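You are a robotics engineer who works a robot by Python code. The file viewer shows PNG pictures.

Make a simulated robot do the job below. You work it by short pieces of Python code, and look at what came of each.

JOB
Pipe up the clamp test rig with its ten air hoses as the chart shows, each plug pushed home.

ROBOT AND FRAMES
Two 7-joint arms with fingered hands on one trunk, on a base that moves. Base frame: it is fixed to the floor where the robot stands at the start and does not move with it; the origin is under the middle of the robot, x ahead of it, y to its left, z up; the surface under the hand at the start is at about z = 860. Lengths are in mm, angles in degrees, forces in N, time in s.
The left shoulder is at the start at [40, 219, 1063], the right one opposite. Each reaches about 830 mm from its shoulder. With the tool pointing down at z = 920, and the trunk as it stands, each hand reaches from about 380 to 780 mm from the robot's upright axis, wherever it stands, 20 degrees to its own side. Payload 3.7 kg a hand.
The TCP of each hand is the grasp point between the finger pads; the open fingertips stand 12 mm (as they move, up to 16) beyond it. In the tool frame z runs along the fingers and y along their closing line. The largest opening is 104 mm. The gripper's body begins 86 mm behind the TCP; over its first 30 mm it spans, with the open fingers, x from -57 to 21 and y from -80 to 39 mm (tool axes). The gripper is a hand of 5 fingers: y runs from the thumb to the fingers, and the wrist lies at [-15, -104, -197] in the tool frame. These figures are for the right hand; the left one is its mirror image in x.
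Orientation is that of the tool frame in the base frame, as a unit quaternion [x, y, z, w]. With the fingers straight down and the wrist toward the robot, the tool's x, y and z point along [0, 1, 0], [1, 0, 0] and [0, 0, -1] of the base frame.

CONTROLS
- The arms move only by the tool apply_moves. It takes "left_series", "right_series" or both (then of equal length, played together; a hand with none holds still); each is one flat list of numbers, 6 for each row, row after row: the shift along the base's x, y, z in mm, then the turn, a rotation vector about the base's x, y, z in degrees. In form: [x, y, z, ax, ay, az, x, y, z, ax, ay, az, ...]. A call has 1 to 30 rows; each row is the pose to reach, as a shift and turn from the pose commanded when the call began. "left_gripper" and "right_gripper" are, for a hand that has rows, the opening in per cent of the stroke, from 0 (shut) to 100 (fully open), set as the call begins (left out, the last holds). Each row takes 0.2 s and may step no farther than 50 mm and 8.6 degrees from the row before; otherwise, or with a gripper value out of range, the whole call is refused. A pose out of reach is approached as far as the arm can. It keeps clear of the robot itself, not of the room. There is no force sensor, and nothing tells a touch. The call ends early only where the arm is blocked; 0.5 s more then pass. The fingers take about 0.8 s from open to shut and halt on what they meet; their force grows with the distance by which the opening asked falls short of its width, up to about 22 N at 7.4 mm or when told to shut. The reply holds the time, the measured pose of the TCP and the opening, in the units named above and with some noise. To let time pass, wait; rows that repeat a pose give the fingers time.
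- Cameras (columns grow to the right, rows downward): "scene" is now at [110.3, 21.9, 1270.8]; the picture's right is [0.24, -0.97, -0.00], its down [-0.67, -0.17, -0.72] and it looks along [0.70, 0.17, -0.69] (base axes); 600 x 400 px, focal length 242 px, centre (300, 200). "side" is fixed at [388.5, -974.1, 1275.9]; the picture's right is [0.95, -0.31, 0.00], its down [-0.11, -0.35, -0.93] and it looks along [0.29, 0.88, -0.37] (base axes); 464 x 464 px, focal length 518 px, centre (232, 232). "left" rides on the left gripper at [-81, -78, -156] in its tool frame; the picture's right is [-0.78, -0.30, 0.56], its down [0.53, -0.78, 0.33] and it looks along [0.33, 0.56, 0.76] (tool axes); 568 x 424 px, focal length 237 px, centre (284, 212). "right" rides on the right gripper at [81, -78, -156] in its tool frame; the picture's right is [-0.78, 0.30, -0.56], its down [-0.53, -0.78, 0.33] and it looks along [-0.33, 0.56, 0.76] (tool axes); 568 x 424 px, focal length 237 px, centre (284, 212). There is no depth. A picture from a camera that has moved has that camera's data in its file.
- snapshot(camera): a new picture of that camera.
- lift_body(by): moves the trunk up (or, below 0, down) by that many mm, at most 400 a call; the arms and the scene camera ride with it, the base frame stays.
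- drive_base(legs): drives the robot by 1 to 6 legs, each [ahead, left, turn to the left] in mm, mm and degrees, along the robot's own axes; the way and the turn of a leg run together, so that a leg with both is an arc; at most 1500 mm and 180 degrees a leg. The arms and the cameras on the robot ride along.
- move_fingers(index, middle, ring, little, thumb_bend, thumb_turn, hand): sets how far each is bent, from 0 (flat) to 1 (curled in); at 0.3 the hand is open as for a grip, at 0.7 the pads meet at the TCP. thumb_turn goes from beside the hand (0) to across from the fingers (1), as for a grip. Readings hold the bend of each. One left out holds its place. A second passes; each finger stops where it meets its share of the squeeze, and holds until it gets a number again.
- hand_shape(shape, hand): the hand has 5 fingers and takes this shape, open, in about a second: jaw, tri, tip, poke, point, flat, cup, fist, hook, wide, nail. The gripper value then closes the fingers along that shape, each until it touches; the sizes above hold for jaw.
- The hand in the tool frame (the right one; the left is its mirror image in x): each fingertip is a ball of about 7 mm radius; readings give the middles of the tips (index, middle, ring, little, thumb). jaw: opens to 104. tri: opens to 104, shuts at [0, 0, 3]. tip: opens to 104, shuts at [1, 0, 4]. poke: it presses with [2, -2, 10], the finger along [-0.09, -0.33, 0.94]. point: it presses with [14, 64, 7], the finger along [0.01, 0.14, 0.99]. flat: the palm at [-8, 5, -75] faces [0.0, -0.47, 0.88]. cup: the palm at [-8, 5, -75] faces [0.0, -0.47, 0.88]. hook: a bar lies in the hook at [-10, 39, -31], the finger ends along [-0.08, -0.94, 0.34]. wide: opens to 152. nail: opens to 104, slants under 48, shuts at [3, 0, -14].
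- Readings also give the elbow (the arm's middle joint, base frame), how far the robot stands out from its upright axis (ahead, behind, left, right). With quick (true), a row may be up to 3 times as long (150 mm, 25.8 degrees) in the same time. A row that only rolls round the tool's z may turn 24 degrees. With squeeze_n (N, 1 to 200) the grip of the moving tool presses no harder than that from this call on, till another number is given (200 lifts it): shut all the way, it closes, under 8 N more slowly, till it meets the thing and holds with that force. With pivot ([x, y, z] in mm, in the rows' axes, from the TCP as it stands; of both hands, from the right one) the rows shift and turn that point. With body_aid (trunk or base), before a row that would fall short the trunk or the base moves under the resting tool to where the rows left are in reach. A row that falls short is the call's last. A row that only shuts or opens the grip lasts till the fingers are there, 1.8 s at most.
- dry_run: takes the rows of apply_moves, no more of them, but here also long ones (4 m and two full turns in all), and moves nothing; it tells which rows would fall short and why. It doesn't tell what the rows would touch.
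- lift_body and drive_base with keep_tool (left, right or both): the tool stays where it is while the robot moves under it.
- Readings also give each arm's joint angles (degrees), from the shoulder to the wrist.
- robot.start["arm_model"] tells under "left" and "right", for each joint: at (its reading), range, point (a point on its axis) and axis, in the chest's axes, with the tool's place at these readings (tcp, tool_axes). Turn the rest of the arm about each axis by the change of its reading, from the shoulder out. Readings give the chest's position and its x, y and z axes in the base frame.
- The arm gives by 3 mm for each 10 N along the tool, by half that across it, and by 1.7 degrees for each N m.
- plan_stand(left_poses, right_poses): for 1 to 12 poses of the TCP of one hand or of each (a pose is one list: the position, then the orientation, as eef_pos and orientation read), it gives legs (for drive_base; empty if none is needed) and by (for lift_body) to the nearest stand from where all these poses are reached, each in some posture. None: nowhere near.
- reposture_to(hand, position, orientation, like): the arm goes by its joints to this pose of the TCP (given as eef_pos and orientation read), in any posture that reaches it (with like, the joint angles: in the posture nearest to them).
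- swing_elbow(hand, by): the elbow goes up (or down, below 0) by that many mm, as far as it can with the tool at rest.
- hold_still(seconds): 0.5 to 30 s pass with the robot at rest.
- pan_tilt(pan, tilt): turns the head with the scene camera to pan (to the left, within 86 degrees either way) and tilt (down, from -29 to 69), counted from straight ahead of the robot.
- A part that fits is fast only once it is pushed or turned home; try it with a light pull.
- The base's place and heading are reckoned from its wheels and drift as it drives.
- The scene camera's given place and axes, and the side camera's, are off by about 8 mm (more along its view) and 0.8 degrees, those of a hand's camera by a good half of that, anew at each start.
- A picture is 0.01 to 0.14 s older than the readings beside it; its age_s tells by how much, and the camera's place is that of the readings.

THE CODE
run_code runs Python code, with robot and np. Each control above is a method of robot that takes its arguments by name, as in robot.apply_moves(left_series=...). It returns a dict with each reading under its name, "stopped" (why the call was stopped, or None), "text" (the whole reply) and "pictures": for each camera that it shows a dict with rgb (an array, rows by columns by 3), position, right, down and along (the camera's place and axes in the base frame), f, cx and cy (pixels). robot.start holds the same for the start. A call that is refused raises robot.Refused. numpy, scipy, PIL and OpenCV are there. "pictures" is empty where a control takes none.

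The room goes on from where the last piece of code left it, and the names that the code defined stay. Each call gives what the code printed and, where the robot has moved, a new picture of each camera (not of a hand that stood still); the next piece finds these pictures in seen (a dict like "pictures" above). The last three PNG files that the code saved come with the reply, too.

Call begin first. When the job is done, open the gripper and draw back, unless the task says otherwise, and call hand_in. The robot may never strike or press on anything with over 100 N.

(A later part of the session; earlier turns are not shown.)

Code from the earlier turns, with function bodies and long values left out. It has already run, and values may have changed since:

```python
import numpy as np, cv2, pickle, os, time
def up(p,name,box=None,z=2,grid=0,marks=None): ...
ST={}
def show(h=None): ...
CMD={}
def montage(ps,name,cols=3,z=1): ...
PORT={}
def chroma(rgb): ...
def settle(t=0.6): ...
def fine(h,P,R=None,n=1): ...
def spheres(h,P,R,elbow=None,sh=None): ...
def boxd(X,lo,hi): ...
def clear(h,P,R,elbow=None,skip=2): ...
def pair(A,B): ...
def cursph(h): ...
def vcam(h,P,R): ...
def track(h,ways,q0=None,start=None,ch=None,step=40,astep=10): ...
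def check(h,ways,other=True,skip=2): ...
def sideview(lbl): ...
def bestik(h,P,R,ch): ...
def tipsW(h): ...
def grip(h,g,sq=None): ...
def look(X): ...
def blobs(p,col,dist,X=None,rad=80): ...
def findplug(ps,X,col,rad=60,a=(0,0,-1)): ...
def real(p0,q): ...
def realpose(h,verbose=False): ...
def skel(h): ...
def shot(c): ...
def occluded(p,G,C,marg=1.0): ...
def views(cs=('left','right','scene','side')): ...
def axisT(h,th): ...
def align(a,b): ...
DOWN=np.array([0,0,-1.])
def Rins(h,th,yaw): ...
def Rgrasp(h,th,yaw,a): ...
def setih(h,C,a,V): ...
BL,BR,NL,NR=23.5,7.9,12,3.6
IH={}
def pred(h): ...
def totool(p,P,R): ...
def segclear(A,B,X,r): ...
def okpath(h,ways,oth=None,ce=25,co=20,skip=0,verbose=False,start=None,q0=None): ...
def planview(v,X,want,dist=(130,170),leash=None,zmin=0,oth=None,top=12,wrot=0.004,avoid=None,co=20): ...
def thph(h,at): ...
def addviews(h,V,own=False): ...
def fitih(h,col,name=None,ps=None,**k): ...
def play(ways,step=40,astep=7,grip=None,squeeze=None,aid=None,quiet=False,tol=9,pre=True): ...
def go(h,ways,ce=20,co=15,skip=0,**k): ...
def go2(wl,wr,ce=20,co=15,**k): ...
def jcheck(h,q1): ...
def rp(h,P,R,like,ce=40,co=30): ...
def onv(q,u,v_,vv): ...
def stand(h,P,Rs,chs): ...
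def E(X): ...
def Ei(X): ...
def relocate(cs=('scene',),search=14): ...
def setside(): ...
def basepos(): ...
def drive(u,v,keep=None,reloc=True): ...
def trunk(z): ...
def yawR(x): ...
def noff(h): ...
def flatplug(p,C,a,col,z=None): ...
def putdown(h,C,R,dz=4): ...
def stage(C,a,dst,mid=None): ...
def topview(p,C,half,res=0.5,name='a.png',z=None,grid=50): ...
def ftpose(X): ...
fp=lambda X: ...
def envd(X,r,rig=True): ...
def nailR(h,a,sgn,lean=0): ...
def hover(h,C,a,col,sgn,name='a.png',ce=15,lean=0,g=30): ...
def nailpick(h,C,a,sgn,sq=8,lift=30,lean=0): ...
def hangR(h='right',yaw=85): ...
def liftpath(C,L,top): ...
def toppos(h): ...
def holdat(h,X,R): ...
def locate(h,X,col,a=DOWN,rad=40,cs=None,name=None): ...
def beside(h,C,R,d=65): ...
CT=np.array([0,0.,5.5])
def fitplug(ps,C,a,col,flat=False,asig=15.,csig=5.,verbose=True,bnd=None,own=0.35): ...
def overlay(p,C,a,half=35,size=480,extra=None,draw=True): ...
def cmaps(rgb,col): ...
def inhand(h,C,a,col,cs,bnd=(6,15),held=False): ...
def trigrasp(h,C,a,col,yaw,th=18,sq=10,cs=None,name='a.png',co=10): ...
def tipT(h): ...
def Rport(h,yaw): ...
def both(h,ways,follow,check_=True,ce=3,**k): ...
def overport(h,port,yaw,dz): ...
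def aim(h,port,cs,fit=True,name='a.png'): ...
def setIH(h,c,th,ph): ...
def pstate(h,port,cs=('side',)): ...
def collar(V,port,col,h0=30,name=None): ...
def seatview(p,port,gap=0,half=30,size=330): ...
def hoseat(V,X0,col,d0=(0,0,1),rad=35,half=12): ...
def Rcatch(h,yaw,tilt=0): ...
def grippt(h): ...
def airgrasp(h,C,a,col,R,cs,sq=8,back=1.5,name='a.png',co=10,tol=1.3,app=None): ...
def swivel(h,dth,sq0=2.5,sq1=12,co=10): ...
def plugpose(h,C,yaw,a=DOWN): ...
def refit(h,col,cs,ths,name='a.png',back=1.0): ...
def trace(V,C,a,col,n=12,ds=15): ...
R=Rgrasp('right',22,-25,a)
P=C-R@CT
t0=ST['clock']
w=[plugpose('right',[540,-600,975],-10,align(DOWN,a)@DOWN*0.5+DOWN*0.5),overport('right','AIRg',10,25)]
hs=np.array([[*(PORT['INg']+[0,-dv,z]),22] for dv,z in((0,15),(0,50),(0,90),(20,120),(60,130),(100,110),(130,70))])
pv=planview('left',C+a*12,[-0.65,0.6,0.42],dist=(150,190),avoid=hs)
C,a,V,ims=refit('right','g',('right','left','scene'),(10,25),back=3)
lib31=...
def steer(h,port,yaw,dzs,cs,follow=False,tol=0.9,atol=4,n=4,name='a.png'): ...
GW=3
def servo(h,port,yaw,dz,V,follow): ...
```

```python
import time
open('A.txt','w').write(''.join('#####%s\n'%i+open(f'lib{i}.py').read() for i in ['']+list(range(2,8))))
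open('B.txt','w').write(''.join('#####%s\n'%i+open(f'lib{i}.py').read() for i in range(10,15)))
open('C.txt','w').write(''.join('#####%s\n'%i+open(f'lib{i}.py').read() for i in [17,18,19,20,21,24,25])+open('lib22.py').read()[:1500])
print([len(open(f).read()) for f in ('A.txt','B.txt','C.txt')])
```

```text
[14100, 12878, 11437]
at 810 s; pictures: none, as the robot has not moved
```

View /workdir/runs/start0/A.txt

```text
     1	#####
     2	
     3	import numpy as np, cv2, pickle, os, time
     4	from PIL import Image, ImageDraw
     5	from scipy.spatial.transform import Rotation as Rot
     6	np.set_printoptions(precision=1,suppress=True,linewidth=160)
     7	def ray(p,u,v):
     8	    d=p['along']+p['right']*(u-p['cx'])/p['f']+p['down']*(v-p['cy'])/p['f']
     9	    return d/np.linalg.norm(d)
    10	def bp(p,u,v,z):
    11	    d=ray(p,u,v); t=(z-p['position'][2])/d[2]
    12	    return p['position']+t*d
    13	def proj(p,X):
    14	    d=np.asarray(X,float)-p['position']
    15	    zz=d@p['along']
    16	    return np.stack([p['cx']+p['f']*(d@p['right'])/zz,p['cy']+p['f']*(d@p['down'])/zz],-1)
    17	def tri(obs):
    18	    A=np.zeros((3,3));b=np.zeros(3)
    19	    for p,u,v in obs:
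    20	        d=ray(p,u,v);M=np.eye(3)-np.outer(d,d);A+=M;b+=M@p['position']
    21	    X=np.linalg.solve(A,b)
    22	    return X,[np.linalg.norm(proj(p,X)-[u,v]) for p,u,v in obs]
    23	def up(p,name,box=None,z=2,grid=0,marks=None):
    24	    im=Image.fromarray(p['rgb'])
    25	    x0=y0=0
    26	    if box:
    27	        box=[int(round(b)) for b in box]; im=im.crop(box); x0,y0=box[:2]
    28	    w,h=im.size
    29	    im=im.resize((int(w*z),int(h*z)),Image.BICUBIC)
    30	    d=ImageDraw.Draw(im)
    31	    if grid:
    32	        for x in range((x0//grid+1)*grid,x0+w,grid):
    33	            d.line([((x-x0)*z,0),((x-x0)*z,8)],fill=(255,0,255)); d.text(((x-x0)*z+2,8),str(x),fill=(255,0,255))
    34	        for y in range((y0//grid+1)*grid,y0+h,grid):
    35	            d.line([(0,(y-y0)*z),(8,(y-y0)*z)],fill=(255,0,255)); d.text((10,(y-y0)*z-5),str(y),fill=(255,0,255))
    36	    if marks is not None:
    37	        for m in marks:
    38	            x=(m[0]-x0)*z;y=(m[1]-y0)*z
    39	            d.line([(x-4,y),(x+4,y)],fill=(255,0,255)); d.line([(x,y-4),(x,y+4)],fill=(255,0,255))
    40	    if name: im.save(name)
    41	    return im
    42	#####2
    43	
    44	from scipy.optimize import least_squares
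    45	AM=robot.start['arm_model']
    46	ST={}
    47	def upd(r):
    48	    if isinstance(r,dict) and 'right_eef_pos' in r:
    49	        ST.update({k:v for k,v in r.items() if k not in('pictures',)})
    50	    return r
    51	def snap(c):
    52	    p=robot.snapshot(camera=c)['pictures'][c]
    53	    p['cam']=c
    54	    return p
    55	def pose(h):
    56	    return np.array(ST[h+'_eef_pos'],float),Rot.from_quat(ST[h+'_orientation']).as_matrix()
    57	def chest():
    58	    return np.array(ST['chest position'],float),np.array(ST['chest axes'],float).T
    59	_AM={h:dict(at=np.array(AM[h]['at']),pt=np.array(AM[h]['point']),ax=np.array(AM[h]['axis'])/np.linalg.norm(AM[h]['axis'],axis=1)[:,None],tcp=np.array(AM[h]['tcp']),R=np.array(AM[h]['tool_axes']).T,rng=np.array(AM[h]['range'])) for h in('left','right')}
    60	def _rod(a,t):
    61	    c,s_=np.cos(t),np.sin(t);x,y,z=a;C=1-c
    62	    return np.array([[c+x*x*C,x*y*C-z*s_,x*z*C+y*s_],[y*x*C+z*s_,c+y*y*C,y*z*C-x*s_],[z*x*C-y*s_,z*y*C+x*s_,c+z*z*C]])
    63	def fk(h,q,ch=None,full=False):
    64	    m=_AM[h];cp,cR=ch if ch is not None else chest()
    65	    R=cR.copy();t=cp.copy();pts=[];axs=[]
    66	    for i in range(7):
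    67	        pts.append(R@m['pt'][i]+t);axs.append(R@m['ax'][i])
    68	        Ri=_rod(m['ax'][i],np.radians(q[i]-m['at'][i]))
    69	        t=t+R@(m['pt'][i]-Ri@m['pt'][i]);R=R@Ri
    70	    if full: return R@m['tcp']+t,R@m['R'],np.array(pts),np.array(axs)
    71	    return R@m['tcp']+t,R@m['R']
    72	def rv(R): return np.degrees(Rot.from_matrix(R).as_rotvec())
    73	def RV(v): return Rot.from_rotvec(np.radians(np.asarray(v,float))).as_matrix()
    74	def ik1(h,P,R,q0,ch=None,it=60,marg=3):
    75	    m=_AM[h];q=np.array(q0,float);lo=m['rng'][:,0]+marg;hi=m['rng'][:,1]-marg
    76	    q=np.clip(q,lo,hi)
    77	    for k in range(it):
    78	        p,r,pts,axs=fk(h,q,ch,True)
    79	        e=np.r_[P-p,np.radians(rv(R@r.T))*200]
    80	        if np.linalg.norm(e)<0.05: break
    81	        J=np.vstack([np.cross(axs,p-pts).T,axs.T*200])
    82	        free=np.ones(7,bool)
    83	        for _ in range(3):
    84	            Jf=J*free
    85	            dq=Jf.T@np.linalg.solve(Jf@Jf.T+100*np.eye(6),e)
    86	            bad=((q<=lo+1e-6)&(dq<0))|((q>=hi-1e-6)&(dq>0))
    87	            if not bad.any(): break
    88	            free&=~bad
    89	        dq=np.degrees(dq);mx=np.abs(dq).max()
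    90	        if mx>20: dq*=20/mx
    91	        q=np.clip(q+dq,lo,hi)
    92	    p,r,pts,axs=fk(h,q,ch,True)
    93	    return q,np.linalg.norm(np.r_[P-p,np.radians(rv(R@r.T))*200]),pts
    94	def ikall(h,P,R,ch=None,n=30,seed=0):
    95	    m=_AM[h];rs=np.random.RandomState(seed);out=[]
    96	    for k in range(n):
    97	        q0=rs.uniform(m['rng'][:,0],m['rng'][:,1]); q0[0]=rs.uniform(0,130);q0[1]=rs.uniform(0,70)
    98	        q,e,pts=ik1(h,P,R,q0,ch)
    99	        if e<1:
   100	            mg=np.minimum(q-m['rng'][:,0],m['rng'][:,1]-q).min()
   101	            out.append((mg,q,pts[3],pts[5]))
   102	    out.sort(key=lambda a:-a[0])
   103	    return out
   104	PHI=13.5
   105	TR=RV([0,0,PHI])
   106	def W(u,v=None,z=None):
   107	    return TR@(np.array([u,v,z],float) if v is not None else np.asarray(u,float))
   108	def T(X): return np.asarray(X,float)@TR
   109	R_DOWN=np.array([[0,1,0],[1,0,0],[0,0,-1.]]).T
   110	def quat(R): return [float(a) for a in Rot.from_matrix(R).as_quat()]
   111	def show(h=None):
   112	    for hh in ([h] if h else ['left','right']):
   113	        P,R=pose(hh)
   114	        print(hh,'T',T(P),'z',np.round(T(R[:,2]),2).tolist(),'y',np.round(T(R[:,1]),2).tolist(),'open',ST[hh+'_opening'],'q',ST[hh+'_joint angles'],'elb',T(ST[hh+'_elbow']))
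   115	#####3
   116	
   117	def poseT(h):
   118	    P,R=pose(h); return T(P),TR.T@R
   119	RD=R_DOWN
   120	def Rx(a): return RV([a,0,0])
   121	def Ry(a): return RV([0,a,0])
   122	def Rz(a): return RV([0,0,a])
   123	def mkrows(starts,ways,step=40,astep=7,pivots=None):
   124	    """ways: {hand:[(P,R),...]} in table frame, same number for each hand. returns absolute poses per row"""
   125	    hs=list(ways);out={h:[] for h in hs};cur=dict(starts)
   126	    for k in range(len(ways[hs[0]])):
   127	        n=1
   128	        for h in hs:
   129	            P,R=ways[h][k];P0,R0=cur[h]
   130	            n=max(n,int(np.ceil(np.linalg.norm(np.asarray(P)-P0)/step)),int(np.ceil(np.linalg.norm(rv(R@R0.T))/astep)))
   131	        for h in hs:
   132	            P,R=ways[h][k];P=np.asarray(P,float);P0,R0=cur[h];w=rv(R@R0.T)
   133	            for i in range(1,n+1): out[h].append((P0+(P-P0)*i/n,RV(w*i/n)@R0))
   134	            cur[h]=(P,R)
   135	    return out
   136	def flat(start,rows):
   137	    P0,R0=start;o=[]
   138	    for P,R in rows: o+=list(W(P-P0))+list(W(rv(R@R0.T)))
   139	    return [round(float(x),3) for x in o]
   140	CMD={}
   141	def sync(h=None):
   142	    for hh in ([h] if h else ['left','right']): CMD[hh]=poseT(hh)
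   143	def play(ways,step=40,astep=7,grip=None,squeeze=None,aid=None,quiet=False):
   144	    rows=mkrows({h:CMD[h] for h in ways},ways,step,astep)
   145	    n=len(next(iter(rows.values())));r=None
   146	    for i in range(0,n,30):
   147	        kw={}
   148	        for h in ways:
   149	            kw[h+'_series']=flat(CMD[h],rows[h][i:i+30])
   150	            if grip is not None and i==0:
   151	                g=grip.get(h) if isinstance(grip,dict) else grip
   152	                if g is not None: kw[h+'_gripper']=float(g)
   153	        if squeeze is not None and i==0: kw['squeeze_n']=squeeze
   154	        if aid: kw['body_aid']=aid
   155	        r=upd(robot.apply_moves(**kw))
   156	        for h in ways: CMD[h]=rows[h][i:i+30][-1]
   157	        if r['stopped']:
   158	            print('STOPPED',r['stopped']); 
   159	            for h in ways: sync(h)
   160	            raise RuntimeError('stopped: '+str(r['stopped']))
   161	    for h in ways:
   162	        P,R=poseT(h);e=P-CMD[h][0];ea=rv(R@CMD[h][1].T)
   163	        if not quiet and (np.linalg.norm(e)>3 or np.linalg.norm(ea)>1.5): print(h,'pose error',e,ea)
   164	    return r
   165	def mv(h,P=None,R=None,**k):
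   166	    return play({h:[(CMD[h][0] if P is None else np.asarray(P,float),CMD[h][1] if R is None else R)]},**k)
   167	def rel(h,d,**k): return mv(h,CMD[h][0]+np.asarray(d,float),None,**k)
   168	def dry(h,ways,step=40,astep=7):
   169	    rows=mkrows({h:CMD[h]},{h:ways},150,25)[h][:30]
   170	    r=robot.dry_run(**{h+'_series':flat(CMD[h],rows)})
   171	    return r['text']
   172	def repost(h,P,R,like=None):
   173	    kw=dict(hand=h,position=[float(a) for a in W(P)],orientation=quat(TR@R))
   174	    if like is not None: kw['like']=[float(a) for a in like]
   175	    r=upd(robot.reposture_to(**kw))
   176	    if r['stopped']: print('STOPPED',r['stopped']);sync(h)
   177	    else: CMD[h]=(np.asarray(P,float),R)
   178	    return r
   179	def ikT(h,P,R,ch=None,n=20):
   180	    return ikall(h,W(P),TR@R,ch,n)
   181	def chT(u,v,z,yaw=0): return (W(u,v,z),TR@Rz(yaw))
   182	def shape(h,s): return upd(robot.hand_shape(shape=s,hand=h))
   183	#####4
   184	
   185	def sync(h=None,n=2):
   186	    acc={hh:[] for hh in ([h] if h else ['left','right'])}
   187	    for i in range(n):
   188	        upd(robot.hold_still(seconds=0.5))
   189	        for hh in acc: acc[hh].append(poseT(hh))
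   190	    for hh,l in acc.items():
   191	        CMD[hh]=(np.mean([a[0] for a in l],0),Rot.from_matrix([a[1] for a in l]).mean().as_matrix())
   192	def shot(c):
   193	    p=snap(c)
   194	    p['base']=tuple(ST['robot x, y, heading']); p['head']=ST['head pan, tilt']
   195	    if c in('left','right'): p['pose']=poseT(c)
   196	    return p
   197	#####5
   198	
   199	COR={c:np.zeros(7) for c in('left','right','scene','side')}   # dt(3, cam axes), drot(3, deg), df(%)
   200	def cam(p,cor=None):
   201	    if p.get('T'): return p
   202	    c=COR[p['cam']] if cor is None else cor
   203	    R=np.array([p['right'],p['down'],p['along']]).T
   204	    U,_,Vt=np.linalg.svd(R);R=TR.T@(U@Vt)
   205	    pos=T(p['position'])+R@c[:3];R=R@RV(c[3:6])
   206	    q=dict(p);q.update(position=pos,right=R[:,0],down=R[:,1],along=R[:,2],f=p['f']*(1+c[6]/100),T=True)
   207	    return q
   208	def rect(p,C,half=22,res=0.25,e1=(0,-1,0),e2=(-1,0,0)):
   209	    p=cam(p);hx,hy=(half,half) if np.isscalar(half) else half
   210	    gx=np.arange(-hx,hx+1e-6,res);gy=np.arange(-hy,hy+1e-6,res)
   211	    X=np.asarray(C,float)+gx[None,:,None]*np.array(e1)+gy[:,None,None]*np.array(e2)
   212	    uv=proj(p,X.reshape(-1,3)).reshape(len(gy),len(gx),2).astype(np.float32)-0.5
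   213	    im=cv2.remap(p['rgb'],uv[...,0],uv[...,1],cv2.INTER_CUBIC,borderMode=cv2.BORDER_CONSTANT)
   214	    return im,X
   215	def cscore(im,col):
   216	    f=im.astype(np.float32);r,g,b=f[...,0],f[...,1],f[...,2]
   217	    return {'b':b-(r+g)/2,'y':(r+g)/2-b,'r':r-(g+b)/2,'g':g-(r+b)/2}[col]
   218	RR=12.0
   219	def ring(p,C,col,search=10,need=0.9):
   220	    p=cam(p)
   221	    if (C-p['position'])@p['along']<50: return None
   222	    uv=proj(p,C)
   223	    if not(5<uv[0]<2*p['cx']-5 and 5<uv[1]<2*p['cy']-5): return None
   224	    res=0.25;half=search+16
   225	    im,X=rect(p,C,half,res);S=cscore(im,col)
   226	    g=np.arange(-15,15.01,res);rr=np.hypot(g[:,None],g[None,:])
   227	    tp=((rr<RR)&(rr>6.5)).astype(np.float32)
   228	    m=cv2.matchTemplate(S,tp,cv2.TM_CCOEFF_NORMED);iy,ix=np.unravel_index(m.argmax(),m.shape)
   229	    if m.max()<0.55: return None
   230	    c=np.array([ix+len(g)//2,iy+len(g)//2],float)
   231	    an=np.linspace(0,2*np.pi,48,endpoint=False);rs=np.arange(8.5,15.5,0.1)
   232	    for it in range(2):
   233	        xs=(c[0]+np.cos(an)[:,None]*rs/res).astype(np.float32);ys=(c[1]+np.sin(an)[:,None]*rs/res).astype(np.float32)
   234	        pr=cv2.remap(S,xs,ys,cv2.INTER_LINEAR)
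   235	        hi=pr[:,:15].mean(1);lo=pr[:,-8:].mean(1);pts=[]
   236	        med=np.median(hi-lo)
   237	        if med<15: return None
   238	        for k in range(48):
   239	            if hi[k]-lo[k]<0.55*med: continue
   240	            th=(hi[k]+lo[k])/2;j=np.where((pr[k,:-1]>=th)&(pr[k,1:]<th))[0]
   241	            if len(j)==0: continue
   242	            j=j[-1];r_=rs[j]+0.1*(pr[k,j]-th)/(pr[k,j]-pr[k,j+1]);pts.append(c*res+r_*np.array([np.cos(an[k]),np.sin(an[k])]))
   243	        if len(pts)<48*need: return None
   244	        pts=np.array(pts)
   245	        f=least_squares(lambda x:np.hypot(*(pts-x[:2]).T)-x[2],np.r_[c*res,RR],loss='soft_l1',f_scale=0.3)
   246	        c=f.x[:2]/res
   247	    rms=np.sqrt(np.mean(f.fun**2))
   248	    if rms>0.5: return None
   249	    Xc=np.asarray(C)+(f.x[0]-half)*np.array([0,-1,0])+(f.x[1]-half)*np.array([-1,0,0])
   250	    return proj(p,Xc),Xc,f.x[2],rms
   251	#####6
   252	
   253	RIG={}
   254	for i,n in enumerate('1234'):
   255	    RIG[n+'b']=np.array([0,-40.*i,0]);RIG[n+'y']=np.array([-38,-40.*i,0])
   256	RIG['INr']=np.array([0,-168.,0]);RIG['INg']=np.array([-38,-168.,0]);RIG['AIRr']=np.array([0,-305.,0]);RIG['AIRg']=np.array([-38,-305.,0])
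   257	for i,n in enumerate('ABCD'):
   258	    RIG[n+'b']=np.array([-158,65-110.*i,-12]);RIG[n+'y']=np.array([-218,65-110.*i,-12])
   259	names=list(RIG)
   260	def setrig(x):
   261	    global RIGP
   262	    RIGP=np.array(x,float)
   263	    for n in names: PORT[n]=RIGP[:3]+Rz(RIGP[3])@RIG[n]
   264	def detect(pics,search=10,need=0.9,only=None):
   265	    obs=[]
   266	    for k,p in enumerate(pics):
   267	        for n in (only or names):
   268	            r=ring(p,PORT[n],n[-1],search,need)
   269	            if r: obs.append((k,n,r[0],r[2]))
   270	    return obs
   271	def ba2(pics,obs,cams,pn=0.6,an=0.05):
   272	    L=np.array([RIG[n] for n in names])
   273	    def un(x):
   274	        cor={c:np.r_[x[6*i:6*i+6],0] for i,c in enumerate(cams)}
   275	        o=6*len(cams);return cor,x[o:o+4],x[o+4:].reshape(-1,6)
   276	    idx={k:[j for j,o in enumerate(obs) if o[0]==k] for k in range(len(pics))}
   277	    def f(x):
   278	        cor,g,d=un(x);res=[];X=g[:3]+L@Rz(g[3]).T
   279	        for k,p in enumerate(pics):
   280	            if not idx[k]: continue
   281	            c=cor.get(p['cam'],COR[p['cam']]).copy();c[:6]+=d[k]
   282	            res.append((proj(cam(p,c),X[[names.index(obs[j][1]) for j in idx[k]]])-np.array([obs[j][2] for j in idx[k]])).ravel()/0.06)
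   283	        res.append((d/np.array([pn]*3+[an]*3)).ravel())
   284	        for i,c in enumerate(cams): res.append(x[6*i:6*i+6]/np.array([8,8,8,1,1,1]))
   285	        return np.concatenate(res)
   286	    x0=np.r_[np.concatenate([COR[c][:6] for c in cams]) if cams else [],RIGP,np.zeros(6*len(pics))]
   287	    s_=least_squares(f,x0,loss='soft_l1',max_nfev=40)
   288	    cor,g,d=un(s_.x);e=s_.fun[:2*len(obs)]*0.06
   289	    J=s_.jac;sd_=np.sqrt(np.diag(np.linalg.inv(J.T@J)))
   290	    print('n',len(obs),'rms px',np.round(np.sqrt((e**2).mean()),3),'pose jitter',np.round(d.std(0),2).tolist(),'rig',np.round(g,2).tolist())
   291	    for i,c in enumerate(cams): print(c,np.round(cor[c],2).tolist(),np.round(sd_[6*i:6*i+6],2).tolist())
   292	    return cor,g,d
   293	#####7
   294	
   295	def pnp(p,search=6,need=0.8,only=None,pn=None,an=None,verbose=False):
   296	    """refine this picture's pose on the rings; returns corrected (T-frame) picture"""
   297	    c0=COR[p['cam']].copy();q=cam(p)
   298	    pn=pn or {'scene':3,'side':3}.get(p['cam'],1.0);an=an or {'scene':0.5,'side':0.3}.get(p['cam'],0.1)
   299	    n_=0;x=np.zeros(6)
   300	    for it in range(2):
   301	        ob=detect([q],search if it==0 else 3,need,only)
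   302	        if len(ob)<1: break
   303	        X=np.array([PORT[o[1]] for o in ob]);U=np.array([o[2] for o in ob])
   304	        def f(x):
   305	            c=c0.copy();c[:6]+=x
   306	            return np.r_[(proj(cam(p,c),X)-U).ravel()/0.1,x/np.array([pn]*3+[an]*3)]
   307	        s_=least_squares(f,x); s_=least_squares(f,s_.x,loss='soft_l1');x=s_.x
   308	        c=c0.copy();c[:6]+=x;q=cam(p,c);n_=len(ob)
   309	    q['nring']=n_;q['dx']=x
   310	    if verbose and n_: print(p['cam'],'rings',n_,'dx',np.round(x,2).tolist(),'rms',np.round(np.sqrt((s_.fun[:2*n_]**2).mean())*0.1,2))
   311	    return q
   312	
```

View /workdir/runs/start0/B.txt

```text
     1	#####10
     2	
     3	BL,BR=22.,7.7
     4	ZP=857.;ZT=849.5
     5	def envd(X,r,rig=True):
     6	    D={'table':boxd(X,(285,-885,815),(1000,400,850)),'rim':boxd(X,(985,-885,850),(1010,400,915)),'wall':1030-X[:,0],'wallR':X[:,1]+1200}
     7	    face=(X-[562,0,850])@_cn
     8	    b_=np.maximum(np.maximum(face,X[:,0]-(775-(X[:,2]-850)*0.13)),X[:,2]-1122);vv=np.maximum(-105-X[:,1],X[:,1]-335)
     9	    D['chart']=np.where((b_>0)&(vv>0),np.hypot(b_,vv),np.maximum(b_,vv))
    10	    if rig:
    11	        D['valves']=boxd(X,(545,-470,850),(648,-258,917));D['air']=boxd(X,(548,-606,850),(652,-560,917))
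    12	        D['clamps']=np.min([boxd(X,(345,-216-110*i-28,850),(490,-216-110*i+23,905)) for i in range(4)],0)
    13	    return {k:v-r for k,v in D.items()}
    14	def tipsW(h):
    15	    P,R=poseT(h); return np.array([P+R@np.array(t) for t in ST[h+'_fingertips']])
    16	def grip(h,g,sq=None): return rel(h,[0,0,0],grip=g,squeeze=sq,quiet=True)
    17	def look(X):
    18	    cp,cR=chest();d=cR.T@(W(X)-cp)-[60,0,210]
    19	    upd(robot.pan_tilt(pan=float(np.clip(np.degrees(np.arctan2(d[1],d[0])),-85,85)),tilt=float(np.clip(np.degrees(np.arctan2(-d[2],np.hypot(d[0],d[1]))),-28,50))))
    20	def blobs(p,col,dist,X=None,rad=80):
    21	    """plug-sized colour blobs: list of (u,v,area)"""
    22	    p=cam(p);S=bodymap(p['rgb'],col);Z=3
    23	    S=cv2.resize(S,None,fx=Z,fy=Z,interpolation=cv2.INTER_CUBIC)
    24	    mx=cv2.resize(p['rgb'].max(2).astype(np.float32),None,fx=Z,fy=Z)
    25	    m=((S>22)&(S>{'y':0.42,'b':0.3,'r':0.4,'g':0.25}[col]*mx)).astype(np.uint8)
    26	    k=max(3,int(10.5*p['f']/dist*Z))|1
    27	    m=cv2.morphologyEx(m,cv2.MORPH_OPEN,cv2.getStructuringElement(cv2.MORPH_ELLIPSE,(k,k)))
    28	    n,lab,stt,cen=cv2.connectedComponentsWithStats(m)
    29	    out=[((c[0]+.5)/Z,(c[1]+.5)/Z,stt[i+1,4]/Z/Z*(dist/p['f'])**2) for i,c in enumerate(cen[1:])]
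    30	    if X is not None:
    31	        uv=proj(p,X);out=sorted([o for o in out if np.hypot(o[0]-uv[0],o[1]-uv[1])<rad*p['f']/dist],key=lambda o:np.hypot(o[0]-uv[0],o[1]-uv[1]))
    32	    return out
    33	def findplug(ps,X,col,rad=60,a=(0,0,-1)):
    34	    import itertools
    35	    ps=[cam(p) for p in ps];X=np.asarray(X,float)
    36	    c=[blobs(p,col,(X-p['position'])@p['along'],X,rad)[:5] for p in ps];best=None
    37	    use=[i for i in range(len(ps)) if c[i]]
    38	    if len(use)<2: print('not found',c);return None
    39	    for cmb in itertools.product(*[c[i] for i in use]):
    40	        Y,e=tri([(ps[i],o[0],o[1]) for i,o in zip(use,cmb)])
    41	        emm=max(ee*np.linalg.norm(Y-ps[i]['position'])/ps[i]['f'] for ee,i in zip(e,use))
    42	        sc_=emm+0.08*np.linalg.norm(Y-X)
    43	        if best is None or sc_<best[0]: best=(sc_,Y,emm)
    44	    print('blob',best[1],'err',round(best[2],1),[ps[i]['cam'] for i in use])
    45	    return fitplug([ps[i] for i in use],best[1],a,col)
    46	#####11
    47	
    48	def real(p0,q):
    49	    """tool pose of the hand whose camera took p0, corrected by the ring fit q"""
    50	    a=cam(p0);Ra=np.array([a['right'],a['down'],a['along']]).T;Rb=np.array([q['right'],q['down'],q['along']]).T
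    51	    D=Rb@Ra.T;P,R=p0['pose']
    52	    return q['position']+D@(P-a['position']),D@R
    53	def realpose(h,verbose=False):
    54	    p=shot(h);q=pnp(p,4,verbose=verbose);P,R=real(p,q);q['real']=(P,R)
    55	    return P,R,q
    56	#####12
    57	
    58	def skel(h):
    59	    P,R=poseT(h);t=np.array(ST[h+'_fingertips']);sh=ST[h+'_shape'];S=[]
    60	    def seg(pts,rs):
    61	        for i in range(len(pts)-1):
    62	            n=int(np.linalg.norm(pts[i+1]-pts[i])/4)+1
    63	            for k in range(n+1): S.append(np.r_[pts[i]+(pts[i+1]-pts[i])*k/n,rs[i]+(rs[i+1]-rs[i])*k/n])
    64	    sg=1 if h=='right' else -1
    65	    nail=sh=='nail' and t[0][2]<-5
    66	    for i in range(4):
    67	        if t[i][2]>-30:
    68	            if nail: seg([t[i],t[i]+[0,20,-4],t[i]+[0,37,-26],np.array([t[i][0],31,-82])],[7.3,8,9,11])
    69	            else: seg([t[i],t[i]+[0,10.5,-12.3],np.array([t[i][0],t[i][1]*0.5+27,-35]),np.array([t[i][0],31,-82])],[7.3,8,9,11])
    70	        else:
    71	            dz=(0,0,-3,-12)[i];seg([t[i],np.array([t[i][0],3,-31+dz]),np.array([t[i][0],28,-31+dz]),np.array([t[i][0],28,-82])],[7,7.5,8,10])
    72	    if nail: seg([t[4],t[4]+[0,-24,-6],np.array([0,-42,-55.]),np.array([0,-38,-75.])],[7.3,9,11,19])
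    73	    else: seg([t[4],t[4]+[0,-14,-18.5],np.array([0,t[4][1]*0.6-24,-50]),np.array([0,t[4][1]*0.4-27,-72])],[7.3,9.5,10,18])
    74	    S=np.array(S);S=np.vstack([S,HS[11:]*[sg,1,1,1]])
    75	    S[:,:3]=P+S[:,:3]@R.T
    76	    return S
    77	def shot(c):
    78	    p=snap(c)
    79	    p['base']=tuple(ST['robot x, y, heading']); p['head']=ST['head pan, tilt']
    80	    if c in('left','right'): p['pose']=poseT(c)
    81	    o=[]
    82	    for h in('left','right'):
    83	        s_=skel(h)
    84	        if h==c: s_=s_[:-5]
    85	        else:
    86	            X,r=cursph(h);s_=np.vstack([s_,np.c_[X[19:],r[19:]*0.9]])
    87	        o.append(s_)
    88	    p['occ']=np.vstack(o)
    89	    return p
    90	def occluded(p,G,C,marg=1.0):
    91	    if 'occ' not in p: return np.zeros(len(G),bool)
    92	    S=p['occ'];d=S[:,:3]-p['position'];dist=np.linalg.norm(d,axis=1)
    93	    m=(dist<np.linalg.norm(C-p['position'])+4)&(dist>S[:,3]+5)&(d@p['along']>0)
    94	    if not m.any(): return np.zeros(len(G),bool)
    95	    r=p['along']+np.outer((G[:,0]-p['cx'])/p['f'],p['right'])+np.outer((G[:,1]-p['cy'])/p['f'],p['down']);r/=np.linalg.norm(r,axis=1)[:,None]
    96	    t=r@d[m].T
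    97	    return ((dist[m]**2-t**2)<(S[m,3]+marg)**2).any(1)
    98	NR=3.6
    99	def fitplug(ps,C,a,col,flat=False,asig=25.,csig=8.,verbose=True,shifts=None):
   100	    ps=[cam(p) for p in ps];C=np.asarray(C,float);a,e,f=frame(a);D=[]
   101	    for k,p in enumerate(ps):
   102	        uv=proj(p,C);sc_=p['f']/((C-p['position'])@p['along']);r=int(36*sc_)+2
   103	        if sc_<0: continue
   104	        H,W_=p['rgb'].shape[:2]
   105	        xs=np.arange(max(0,int(uv[0])-r),min(W_,int(uv[0])+r));ys=np.arange(max(0,int(uv[1])-r),min(H,int(uv[1])+r))
   106	        if len(xs)<4 or len(ys)<4: continue
   107	        G=np.stack(np.meshgrid(xs+.5,ys+.5),-1).reshape(-1,2);rgb=p['rgb'][ys[0]:ys[-1]+1,xs[0]:xs[-1]+1].reshape(-1,3)
   108	        ok=~occluded(p,G,C)
   109	        if ok.sum()<20: continue
   110	        G=G[ok];rgb=rgb[ok];mx=rgb.max(1).astype(float)
   111	        nrm=(110./(mx+25))**0.6
   112	        D.append((p,G,bodymap(rgb,col)*nrm,bodymap(rgb,'y')*nrm,sc_))
   113	    def un(x):
   114	        aa=a+e*np.radians(x[3])+f*np.radians(x[4])*(not flat);c=C+x[:3]*([1,1,0] if flat else 1)
   115	        return c,aa/np.linalg.norm(aa)
   116	    def parts(p,G,c,aa):
   117	        return [sdist(hull(p,cyl(c,aa,*q)),G) for q in((-BL/2,BL/2,BR),(BL/2,BL/2+NL,NR),(-BL/2-CL,-BL/2,CR),(-BL/2-CL-14,-BL/2-CL,HR+1))]
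   118	    x=np.zeros(5)
   119	    for it,soft in enumerate((1.5,0.7,0.45)):
   120	        c,aa=un(x);sel=[]
   121	        for p,G,B,Y,sc_ in D:
   122	            sb,sn,scl,sh=parts(p,G,c,aa);band=(5,3,2.5)[it]*sc_+1.5
   123	            m=(np.minimum(sb,sn)<band)
   124	            if m.sum()<10: continue
   125	            ins=(sb<-1.5*sc_)
   126	            hi=max(np.percentile(B[ins],45),25) if ins.sum()>3 else 50
   127	            out=m&(np.minimum(np.minimum(sb,sn),np.minimum(scl,sh))>1.0)
   128	            lo=np.median(B[out]) if out.sum()>3 else 0;lo=min(lo,0.3*hi)
   129	            Bn=np.clip((B[m]-lo)/max(hi-lo,10),0,1);Bn=np.clip((Bn-0.5)*1.3+0.5,0,1)
   130	            insn=(sn<-0.8*sc_)&(sb>1.0);hn=np.percentile(Y[insn],50) if insn.sum()>2 else 40
   131	            ln=np.median(Y[out]) if out.sum()>3 else 0;ln=min(ln,0.3*hn)
   132	            Yn=np.clip((Y[m]-ln)/max(hn-ln,20),0,1)
   133	            wb=(np.minimum(scl[m],sh[m])>0.8)|((sb[m]<-0.8)&(col=='y'))
   134	            if col in 'yr': wb&=(sn[m]>0.8)|((sb[m]<-0.8)&(col=='y'))
   135	            elif (p['position']-c)@aa>0: wb&=(sn[m]>0.8)
   136	            wn=(sn[m]<band)&(sb[m]>1.0)
   137	            sel.append((p,G[m],Bn,Yn,wb,wn,sc_))
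   138	        def fun(x):
   139	            c,aa=un(x);res=[np.zeros(0)]
   140	            for p,G,Bn,Yn,wb,wn,sc_ in sel:
   141	                sb=sdist(hull(p,cyl(c,aa,-BL/2,BL/2,BR)),G);sn=sdist(hull(p,cyl(c,aa,BL/2,BL/2+NL,NR)),G)
   142	                sg=lambda s_:1/(1+np.exp(np.clip(s_/soft,-30,30)))
   143	                res.append((sg(sb)-Bn)[wb]);res.append((sg(sn)-Yn)[wn])
   144	            return np.r_[np.concatenate(res)/0.25,x[:3]/csig,x[3:]/asig]
   145	        s_=least_squares(fun,x,x_scale=[1,1,1,3,3],max_nfev=25,loss='soft_l1',f_scale=1.5);x=s_.x
   146	    c,aa=un(x)
   147	    if verbose: print('plug',c,np.round(aa,3).tolist(),'rms',np.round(np.sqrt((s_.fun**2).mean())*0.25,3))
   148	    return c,aa
   149	def views(cs=('left','right','scene','side')):
   150	    o={}
   151	    for c in cs:
   152	        p=shot(c);q=pnp(p,4 if c in('left','right') else 8,0.8 if c in('left','right') else 0.7)
   153	        if c in('left','right'): q['real']=real(p,q)
   154	        o[c]=q
   155	    return o
   156	#####13
   157	
   158	def views(cs=('left','right','scene','side')):
   159	    raw={c:shot(c) for c in cs};o={}
   160	    for c,p in raw.items():
   161	        q=pnp(p,4 if c in('left','right') else 8,0.8 if c in('left','right') else 0.7)
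   162	        if c in('left','right'): q['real']=real(p,q)
   163	        o[c]=q
   164	    return o
   165	def axisT(h,th):
   166	    return np.array([(-1 if h=='right' else 1)*np.sin(np.radians(th)),0,np.cos(np.radians(th))])
   167	def align(a,b):
   168	    a=a/np.linalg.norm(a);b=np.asarray(b,float)/np.linalg.norm(b);c=np.cross(a,b);s_=np.linalg.norm(c)
   169	    return np.eye(3) if s_<1e-9 else RV(c/s_*np.degrees(np.arctan2(s_,a@b)))
   170	DOWN=np.array([0,0,-1.])
   171	def Rins(h,th,yaw): return Rz(yaw)@Rx(th if h=='right' else -th)@RD
   172	def Rgrasp(h,th,yaw,a): return align(DOWN,a)@Rins(h,th,yaw)
   173	G=np.array([0,1,3.5])
   174	#####14
   175	
   176	BL,BR,NL,NR=23.5,7.9,12,3.6
   177	IH={}
   178	def pred(h): P,R=poseT(h); return P+R@IH[h][0],R@IH[h][1]
   179	def totool(p,P,R):
   180	    q=dict(p);q.update(position=R.T@(p['position']-P),right=R.T@p['right'],down=R.T@p['down'],along=R.T@p['along'])
   181	    if 'occ' in p: q['occ']=np.c_[(p['occ'][:,:3]-P)@R,p['occ'][:,3]]
   182	    return q
   183	def segclear(A,B,X,r):
   184	    d=B-A;t=np.clip((X-A)@d/(d@d),0,1);return (np.linalg.norm(X-A-t[:,None]*d,axis=1)-r).min()
   185	def okpath(h,ways,oth=None,ce=25,co=20,skip=0,verbose=False,start=None,q0=None):
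   186	    tr=track(h,ways,step=50,astep=12,start=start,q0=q0);oth=oth or cursph(OTH[h])
   187	    if max(t[3] for t in tr)>2: return None
   188	    e=min(clear(h,P,R,el,skip)[0] for P,R,q,_,el in tr);o=min(pair(spheres(h,P,R,el),oth)[0] for P,R,q,_,el in tr)
   189	    cp,cR=chest();b_=1e9
   190	    for P,R,q,_,el in tr:
   191	        X,r=spheres(h,P,R,el);L=(X@TR.T-cp)@cR
   192	        b_=min(b_,(boxd(L[:-2],(-120,-150,-170),(135,150,90))-r[:-2]).min(),(boxd(L,(-80,-100,90),(135,100,290))-r).min())
   193	    q=tr[-1][2];m=_AM[h]['rng'];mg=np.minimum(q-m[:,0],m[:,1]-q).min()
   194	    if verbose: print('env',e,'other',o,'body',round(b_),'margin',round(mg))
   195	    if e<ce or o<co or b_<10: return None
   196	    return dict(env=e,oth=o,mg=mg,q=q,el=tr[-1][4])
   197	def planview(v,X,want,dist=(130,170),leash=None,zmin=0,oth=None,top=12,wrot=0.004,avoid=None,co=20):
   198	    """pose for hand v whose camera sees X from about the direction 'want' (unit, from X to the camera)"""
   199	    X=np.asarray(X,float);want=np.asarray(want,float)/np.linalg.norm(want);sg=1 if v=='left' else -1
   200	    t,Rc=CAMT[v];h=OTH[v];oth=oth or cursph(h);cand=[];P0,R0=CMD[v]
   201	    for yaw in range(-30,106,15):
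   202	      for rx in range(-15,76,15):
   203	        for ry in (-60,-45,-30,-15,0,15):
   204	          R=Rz(-sg*yaw)@Rx(-sg*rx)@Ry(ry)@RD
   205	          for px in ((0.45,-0.15),(0.75,0.1),(0.75,-0.4),(0.45,0.45),(0.1,-0.5)):
   206	            d=R@Rc@np.array([sg*px[0],px[1],1]);d/=np.linalg.norm(d);ang=np.degrees(np.arccos(np.clip(-d@want,-1,1)))
   207	            if ang>35: continue
   208	            for D in dist:
   209	              P=X-d*D-R@t
   210	              if leash is not None and np.linalg.norm(P-leash[0])>leash[1]: continue
   211	              cand.append((ang/20+D/150+wrot*np.linalg.norm(rv(R@R0.T))+0.002*np.linalg.norm(P-P0),P,R,X-d*D,ang,(yaw,rx,ry,px,D)))
   212	    cand.sort(key=lambda a:a[0]);k=0
   213	    for sc_,P,R,cpos,ang,inf in cand:
   214	        S=spheres(v,P,R)
   215	        if (S[0][:,2]-S[1]).min()<zmin or pair(S,oth)[0]<co+5 or clear(v,P,R,None,0)[0]<25: continue
   216	        if avoid is not None and (np.linalg.norm(S[0][:,None]-avoid[None,:,:3],axis=2)-S[1][:,None]-avoid[None,:,3]).min()<0: continue
   217	        if segclear(cpos,X+(cpos-X)*25/np.linalg.norm(cpos-X),oth[0][2:],oth[1][2:])<4: continue
   218	        k+=1;ok=okpath(v,[(P,R)],oth,co=co)
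   219	        if ok and ok['mg']>4: print('view',v,inf,'off',round(ang),'P',P,{a:np.round(b) for a,b in ok.items() if a!='q'});return P,R
   220	        if k>top*5: break
   221	    print('no view',len(cand),k);return None
   222	TV={'left':[],'right':[]}
   223	def thph(h,at): return np.degrees(np.arctan2(at[0]*(1 if h=='left' else -1),at[2])),np.degrees(np.arcsin(at[1]))
   224	def addviews(h,V,own=False):
   225	    P,R=V[h]['real'];C=P+R@IH[h][0];a=R@IH[h][1];use=[]
   226	    for c,p in V.items():
   227	        if c==h and not own: continue
   228	        pts=np.array([C+a*s_ for s_ in (6,14,20,24)]);uv=proj(p,pts)
   229	        if (pts[0]-p['position'])@p['along']<20 or uv.min()<8 or uv[:,0].max()>2*p['cx']-8 or uv[:,1].max()>2*p['cy']-8: continue
   230	        if occluded(p,uv,C,0)[1:].sum()>1: continue
   231	        TV[h].append(totool(p,P,R));use.append(c)
   232	    return use
   233	def fitih(h,col,name=None,ps=None,**k):
   234	    ps=ps or TV[h];c,at=fitplug(ps,*IH[h],col,verbose=False,**k);c,at=fitplug(ps,c,at,col,verbose=False,**k);IH[h]=(c,at)
   235	    print(h,'in tool',c,'tip',c+at*(BL/2+NL),'th %.1f ph %.1f'%thph(h,at),'open',ST[h+'_opening'],[p['cam'] for p in ps])
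   236	    ims=[overlay(p,c,at,32,280) for p in ps]
   237	    if name: montage(ims,name,5)
   238	    return ims
   239	
```

View /workdir/runs/start0/C.txt

```text
     1	#####17
     2	
     3	def topview(p,C,half,res=0.5,name='a.png',z=None,grid=50):
     4	    C=np.array([C[0],C[1],z or ZP],float);im,X=rect(p,C,half,res);im=Image.fromarray(im);d=ImageDraw.Draw(im)
     5	    hx,hy=half
     6	    for u in range(int(np.ceil((C[0]-hy)/grid))*grid,int(C[0]+hy),grid): d.text((2,(C[0]+hy-u)/res-5),'-%d'%u,fill=(255,0,255))
     7	    for v in range(int(np.ceil((C[1]-hx)/grid))*grid,int(C[1]+hx),grid): d.text(((C[1]+hx-v)/res,2),'|%d'%v,fill=(255,0,255))
     8	    if name: im.save(name)
     9	    return im
    10	#####18
    11	
    12	def envd(X,r,rig=True):
    13	    X=Ei(X)
    14	    D={'table':boxd(X,(295,-885,815),(1010,405,850)),'rim':boxd(X,(985,-885,850),(1010,405,912)),'wall':1030-X[:,0],'wallR':X[:,1]+1200}
    15	    face=(X-[562,0,850])@_cn
    16	    def comb(b_,vv): return np.where((b_>0)&(vv>0),np.hypot(b_,vv),np.maximum(b_,vv))
    17	    al=(X-[562,0,850])@np.array([_cn[2],0,-_cn[0]])
    18	    board=comb(comb(np.abs(face+4)-8,al-325),np.maximum(-103-X[:,1],X[:,1]-340))
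    19	    wedge=comb(np.maximum(np.maximum(face,X[:,0]-(765-(X[:,2]-850)*0.1)),X[:,2]-1122),np.maximum(-25-X[:,1],X[:,1]-265))
    20	    D['chart']=np.minimum(np.minimum(board,wedge),boxd(X,(562,-105,850),(755,340,856)))
    21	    if rig:
    22	        D['valves']=boxd(X,(545,-470,850),(648,-258,917));D['air']=boxd(X,(548,-606,850),(652,-560,917))
    23	        D['clamps']=np.min([boxd(X,(345,-216-110*i-28,850),(490,-216-110*i+23,905)) for i in range(4)],0)
    24	    return {k:v-r for k,v in D.items()}
    25	def nailR(h,a,sgn,lean=0):
    26	    a=np.array([a[0],a[1],0.]);a/=np.linalg.norm(a);R=yawR(sgn*a)
    27	    return RV(R[:,1]*lean*(1 if h=='right' else -1))@R
    28	def hover(h,C,a,col,sgn,name='a.png',ce=15,lean=0,g=30):
    29	    R=nailR(h,a,sgn,lean);C=np.array([C[0],C[1],ZP])
    30	    P=C-R@noff(h)+[0,0,55]-nailR(h,a,sgn)[:,0]*(18 if h=='right' else -18)
    31	    go(h,(P,R),ce=ce,grip=g);settle();sync(h,1)
    32	    p=shot(h);q=pnp(p,4);C2,a2=flatplug(q,C,a,col)
    33	    if name: montage([overlay(q,C2,a2,45,300)],name)
    34	    return C2,a2
    35	def nailpick(h,C,a,sgn,sq=8,lift=30,lean=0):
    36	    R=nailR(h,a,sgn,lean);P=np.array([C[0],C[1],ZP])-R@noff(h)
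    37	    mv(h,P+[0,0,16],R,step=20);sync(h,1)
    38	    for dz in (5,-1,-3,-5):
    39	        mv(h,P+[0,0,dz],R,step=8);e=poseT(h)[0]-P
    40	        if e[2]-dz>1.8 and dz<0: break
    41	    print('down',dz,e);mv(h,P+[0,0,e[2]-0.5],R)
    42	    grip(h,0,6);settle(0.5);rel(h,[0,0,lift],step=8);grip(h,0,sq)
    43	    t=np.array(ST[h+'_fingertips']);print('open',ST[h+'_opening'],t[0],t[4])
    44	    return t[0,1]-t[4,1]>21
    45	#####19
    46	def fitplug(ps,C,a,col,flat=False,asig=25.,csig=8.,verbose=True,bnd=None):
    47	    ps=[cam(p) for p in ps];C=np.asarray(C,float);a,e,f=frame(a);D=[]
    48	    for k,p in enumerate(ps):
    49	        uv=proj(p,C);sc_=p['f']/((C-p['position'])@p['along']);r=int(36*sc_)+2
    50	        if sc_<0: continue
    51	        H,W_=p['rgb'].shape[:2]
    52	        xs=np.arange(max(0,int(uv[0])-r),min(W_,int(uv[0])+r));ys=np.arange(max(0,int(uv[1])-r),min(H,int(uv[1])+r))
    53	        if len(xs)<4 or len(ys)<4: continue
    54	        G=np.stack(np.meshgrid(xs+.5,ys+.5),-1).reshape(-1,2);rgb=p['rgb'][ys[0]:ys[-1]+1,xs[0]:xs[-1]+1].reshape(-1,3)
    55	        ok=~occluded(p,G,C)
    56	        if ok.sum()<20: continue
    57	        G=G[ok];rgb=rgb[ok];mx=rgb.max(1).astype(float)
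    58	        nrm=(110./(mx+25))**0.6
    59	        D.append((p,G,bodymap(rgb,col)*nrm,bodymap(rgb,'y')*nrm,sc_))
    60	    def un(x):
    61	        aa=a+e*np.radians(x[3])+f*np.radians(x[4])*(not flat);c=C+x[:3]*([1,1,0] if flat else 1)
    62	        return c,aa/np.linalg.norm(aa)
    63	    def parts(p,G,c,aa):
    64	        return [sdist(hull(p,cyl(c,aa,*q)),G) for q in((-BL/2,BL/2,BR),(BL/2,BL/2+NL,NR),(-BL/2-CL,-BL/2,CR),(-BL/2-CL-14,-BL/2-CL,HR+1))]
    65	    x=np.zeros(5)
    66	    for it,soft in enumerate((1.5,0.7,0.45)):
    67	        c,aa=un(x);sel=[]
    68	        for p,G,B,Y,sc_ in D:
    69	            sb,sn,scl,sh=parts(p,G,c,aa);band=(5,3,2.5)[it]*sc_+1.5
    70	            m=(np.minimum(sb,sn)<band)
    71	            if m.sum()<10: continue
    72	            ins=(sb<-1.5*sc_)
    73	            hi=max(np.percentile(B[ins],45),25) if ins.sum()>3 else 50
    74	            out=m&(np.minimum(np.minimum(sb,sn),np.minimum(scl,sh))>1.0)
    75	            lo=np.median(B[out]) if out.sum()>3 else 0;lo=min(lo,0.3*hi)
    76	            Bn=np.clip((B[m]-lo)/max(hi-lo,10),0,1);Bn=np.clip((Bn-0.5)*1.3+0.5,0,1)
    77	            insn=(sn<-0.8*sc_)&(sb>1.0);hn=np.percentile(Y[insn],50) if insn.sum()>2 else 40
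    78	            ln=np.median(Y[out]) if out.sum()>3 else 0;ln=min(ln,0.3*hn)
    79	            Yn=np.clip((Y[m]-ln)/max(hn-ln,20),0,1)
    80	            wb=(np.minimum(scl[m],sh[m])>0.8)|((sb[m]<-0.8)&(col=='y'))
    81	            if col in 'yr': wb&=(sn[m]>0.8)|((sb[m]<-0.8)&(col=='y'))
    82	            elif (p['position']-c)@aa>0: wb&=(sn[m]>0.8)
    83	            wn=(sn[m]<band)&(sb[m]>1.0)
    84	            sel.append((p,G[m],Bn,Yn,wb,wn,sc_))
    85	        def fun(x):
    86	            c,aa=un(x);res=[np.zeros(0)]
    87	            for p,G,Bn,Yn,wb,wn,sc_ in sel:
    88	                sb=sdist(hull(p,cyl(c,aa,-BL/2,BL/2,BR)),G);sn=sdist(hull(p,cyl(c,aa,BL/2,BL/2+NL,NR)),G)
    89	                sg=lambda s_:1/(1+np.exp(np.clip(s_/soft,-30,30)))
    90	                res.append((sg(sb)-Bn)[wb]);res.append((sg(sn)-Yn)[wn])
    91	            return np.r_[np.concatenate(res)/0.25,x[:3]/csig,x[3:]/asig]
    92	        bb=np.array([bnd[0]]*3+[bnd[1]]*2,float) if bnd else np.array([20,20,20,50,50.]);s_=least_squares(fun,np.clip(x,-bb*.99,bb*.99)+1e-3,x_scale=[1,1,1,3,3],max_nfev=25,loss='soft_l1',f_scale=1.5,bounds=(-bb,bb));x=s_.x
    93	    c,aa=un(x)
    94	    if verbose: print('plug',c,np.round(aa,3).tolist(),'rms',np.round(np.sqrt((s_.fun**2).mean())*0.25,3))
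    95	    return c,aa
    96	
    97	def hangR(h='right',yaw=85): return Rz(yaw)@Rx(-90)@RD if h=='right' else Rz(-yaw)@Rx(90)@RD
    98	def liftpath(C,L,top):
    99	    """right hand, hose to the left of the plug at C"""
   100	    w=[]
   101	    for ang,yaw in((20,5),(40,18),(60,40),(78,65),(90,85)):
   102	        R=Rz(yaw)@Rx(-ang)@RD;t=np.radians(ang)
   103	        X=np.array([C[0]-40*np.sin(t)**2,C[1]+0.55*L*(1-np.cos(t)),ZP+20+(L+10)*np.sin(t)])
   104	        w.append((X-R@noff('right'),R))
   105	    w.append((np.array([w[-1][0][0],w[-1][0][1],top]),R));return w
   106	#####20
   107	
   108	def toppos(h):
   109	    t=tipsW(h);return (t[0]+t[4])/2
   110	def holdat(h,X,R): return (np.asarray(X,float)-R@noff(h),R)
   111	def locate(h,X,col,a=DOWN,rad=40,cs=None,name=None):
   112	    cs=cs or (h,'scene','side');V=views(cs);X=np.asarray(X,float)
   113	    ps=[p for p in V.values() if not occluded(p,proj(p,X)[None],X,2)[0] and 0<proj(p,X)[0]<2*p['cx'] and 0<proj(p,X)[1]<2*p['cy']]
   114	    C,a=findplug(ps,X,col,rad,a);C,a=fitplug(ps,C,a,col,verbose=False)
   115	    print('at',C,'axis',np.round(a,2).tolist(),'tilt %.0f'%np.degrees(np.arccos(-a[2])))
   116	    ims=[overlay(p,C,a,35,260) for p in ps]
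   117	    if name: montage(ims,name,4)
   118	    return C,a,V,ims
   119	def beside(h,C,R,d=65): return (C-R@G+R@[(-d if h=='right' else d),0,-8],R)
   120	#####21
   121	
   122	CT=np.array([0,0.,5.5])
   123	def inhand(h,C,a,col,cs,bnd=(6,15)):
   124	    V=views(cs);C,a=fitplug(list(V.values()),C,a,col,verbose=False,bnd=bnd);P,R=V[h]['real']
   125	    c=R.T@(C-P);at=R.T@a;IH[h]=(c,at)
   126	    t=np.array(ST[h+'_fingertips'])
   127	    print(h,'in tool',c,'th %.1f ph %.1f'%thph(h,at),'open',ST[h+'_opening'],'tips',t[0],t[1],t[4],'rings',[V[k]['nring'] for k in V])
   128	    return C,a,V
   129	def trigrasp(h,C,a,col,yaw,th=18,sq=10,cs=None,name='a.png',co=10):
   130	    cs=cs or (h,'scene','side');sg=1 if h=='left' else -1
   131	    R=Rgrasp(h,th,yaw,a);sync(h,1)
   132	    go(h,[(C-R@CT+R@[sg*30,0,-5],R),(C-R@CT,R)],step=12,co=co,ce=8);settle(0.8)
   133	    for it in range(3):
   134	        C,a,V=inhand(h,C,a,col,cs,(10,15));e=IH[h][0]-CT
   135	        if abs(e[0])<1.6 and abs(e[2])<1.6 and abs(e[1])<4: break
   136	        if it==2: print('not centred');break
   137	        rel(h,R@e*0.9,step=8);settle(0.8)
   138	    ims=[overlay(p,C,a,32,260) for p in V.values()]
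   139	    grip(h,0,sq);settle(0.8)
   140	    C,a,V=inhand(h,C,a,col,cs)
   141	    montage(ims+[overlay(p,C,a,32,260) for p in V.values()],name,len(ims))
   142	    return C,a
   143	#####24
   144	
   145	def tipT(h): return IH[h][0]+IH[h][1]*(BL/2+NL)
   146	def Rport(h,yaw):
   147	    at=IH[h][1];th=thph(h,at)[0]
   148	    return Rins(h,th,yaw)@align(at,axisT(h,th))
   149	def both(h,ways,follow,check_=True,ce=3,**k):
   150	    """move hand h along ways; the other hand follows the plug if 'follow'"""
   151	    ways=[(np.asarray(P,float),R) for P,R in ways]
   152	    if not follow: return go(h,ways,ce=ce,skip=2,co=8,**k) if check_ else play({h:ways},**k)
   153	    o=OTH[h];c0=CMD[h][0]+CMD[h][1]@IH[h][0]
   154	    wo=[(CMD[o][0]+(P+R@IH[h][0]-c0),CMD[o][1]) for P,R in ways];d={h:ways,o:wo}
   155	    return go2(d['left'],d['right'],ce=ce,co=8,**k) if check_ else play(d,**k)
   156	def overport(h,port,yaw,dz): R=Rport(h,yaw);return (PORT[port]+[0,0,dz]-R@tipT(h),R)
   157	def aim(h,port,cs,fit=True,name='a.png'):
   158	    """measure nose tip against the port"""
   159	    col=port[-1]
   160	    if fit: C,a,V=inhand(h,*pred(h),col,cs,(3,6),held=True)
   161	    else: V=views(cs)
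   162	    P,R=V[h]['real'];C=P+R@IH[h][0];a=R@IH[h][1];tip=P+R@tipT(h);e=tip-PORT[port]
   163	    print('tip-port',e,'axis',np.round(a,3).tolist(),'real-read',P-poseT(h)[0])
   164	    ims=[overlay(p,C+a*8,None,30,300,[PORT[port]]) if False else overlay(p,C,a,38,320,[PORT[port]]) for p in V.values()]
   165	    if name: montage(ims,name,4)
   166	    return e,ims,V
   167	#####25
   168	
   169	def collar(V,port,col,h0=30,name=None):
   170	    """height of the collar's middle over the port, from views (fit along the port's axis)"""
   171	    out=[]
   172	    for c,p in V.items():
   173	        hs=np.arange(22,38,0.25);best=[]
   174	        X=PORT[port];uv=proj(p,X+[0,0,28]);sc_=p['f']/((X-p['position'])@p['along']);r=int(24*sc_)+2
   175	        H,W_=p['rgb'].shape[:2]
   176	        if sc_<0 or uv[0]-r<0 or uv[1]-r<0 or uv[0]+r>=W_ or uv[1]+r>=H: continue
   177	        xs=np.arange(int(uv[0])-r,int(uv[0])+r);ys=np.arange(int(uv[1])-r,int(uv[1])+r)
   178	        G_=np.stack(np.meshgrid(xs+.5,ys+.5),-1).reshape(-1,2);B,Y=cmaps(p['rgb'][ys[0]:ys[-1]+1,xs[0]:xs[-1]+1].reshape(-1,3),col)
   179	        ok=~occluded(p,G_,X+[0,0,28],0)
   180	        for h_ in hs:
   181	            m=1/(1+np.exp(np.clip(sdist(hull(p,cyl(X+[0,0,h_],DOWN,-3,3,CR)),G_)/0.45,-30,30)));best.append(((m-Y)**2-Y**2)[ok].sum())
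   182	        out.append((c,float(hs[int(np.argmin(best))])))
   183	    return out
   184	def seatview(p,port,gap=0,half=30,size=330):
   185	    return overlay(p,PORT[port]+[0,0,BL/2+gap],DOWN,half,size,[PORT[port]])
   186	
   187	def cmaps(rgb,col):
   188	    f=rgb.astype(np.float32);r,g,b=f[...,0],f[...,1],f[...,2];m=f.max(-1)+14
   189	    yel=np.minimum((g-b)/m,(r-0.93*g)/m*3+0.05)
   190	    if col=='y': return np.clip((yel-0.14)/0.3,0,1),np.clip((yel-0.08)/0.2,0,1)
   191	    Y=np.clip((yel-0.06)/0.2,0,1)
   192	    if col=='r': Y=Y*np.clip((g/(r+1)-0.4)/0.2,0,1)
   193	    s_={'b':((b-np.maximum(r,g))/m,0.08,0.32),'r':((r-np.maximum(g,b))/m,0.22,0.5),'g':(np.minimum(g-r,(g-b)*1.3)/m,0.1,0.3)}[col]
   194	    return np.clip((s_[0]-s_[1])/(s_[2]-s_[1]),0,1),Y
   195	def fitplug(ps,C,a,col,flat=False,asig=15.,csig=5.,verbose=True,bnd=None,own=0.35):
   196	    ps=[cam(p) for p in ps];C=np.asarray(C,float);a,e,f=frame(a);D=[]
   197	    for k,p in enumerate(ps):
   198	        uv=proj(p,C);sc_=p['f']/((C-p['position'])@p['along']);r=int(38*sc_)+2
   199	        if sc_<0: continue
   200	        H,W_=p['rgb'].shape[:2]
   201	        xs=np.arange(max(0,int(uv[0])-r),min(W_,int(uv[0])+r));ys=np.arange(max(0,int(uv[1])-r),min(H,int(uv[1])+r))
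   202	        if len(xs)<4 or len(ys)<4: continue
   203	        G=np.stack(np.meshgrid(xs+.5,ys+.5),-1).reshape(-1,2);rgb=p['rgb'][ys[0]:ys[-1]+1,xs[0]:xs[-1]+1].reshape(-1,3)
   204	        ok=~occluded(p,G,C,0.5)
   205	        if ok.sum()<20: continue
   206	        d=(C-p['position']);cs_=abs(d@a)/np.linalg.norm(d)
   207	        w=min(1,0.8/sc_)**0.6*(own if cs_>0.8 and len(ps)>1 else 1)
   208	        D.append((p,G[ok],*cmaps(rgb[ok],col),sc_,w))
   209	    def un(x):
   210	        aa=a+e*np.radians(x[3])+f*np.radians(x[4])*(not flat);c=C+x[:3]*([1,1,0] if flat else 1)
   211	        return c,aa/np.linalg.norm(aa)
   212	   
```

```python
show()
V=views(('left','right','scene','side'))
P,R=V['right']['real'];C,a=P+R@IH['right'][0],R@IH['right'][1]
print('tip-port',C+a*(BL/2+NL)-PORT['AIRg'],a,[V[k]['nring'] for k in V])
montage([overlay(p,C,a,34,330,[PORT['AIRg']]) for p in V.values()],'a.png',4)
up(V['left'],'b.png',z=2);up(V['scene'],'c.png',z=2)
```

```text
left T [ 690.3 -466.   977.4] z [0.51, -0.2, -0.83] y [0.5, -0.72, 0.48] open 41.9 q [84.3, 15.7, -95.9, 72.8, 38.7, -20.9, 35.8] elb [ 372.3 -110.7 1139.2]
right T [ 600.9 -587.3  950.5] z [0.14, 0.48, -0.86] y [0.95, 0.17, 0.25] open 1.5 q [57.0, 58.1, -61.7, 99.9, 68.7, -34.9, 36.6] elb [ 234.9 -879.8 1081.7]
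tip-port [ 0.3 -0.1  2.6] [ 0.  0. -1.] [2, 10, 17, 13]
at 810 s; pictures: a.png, b.png, c.png
```

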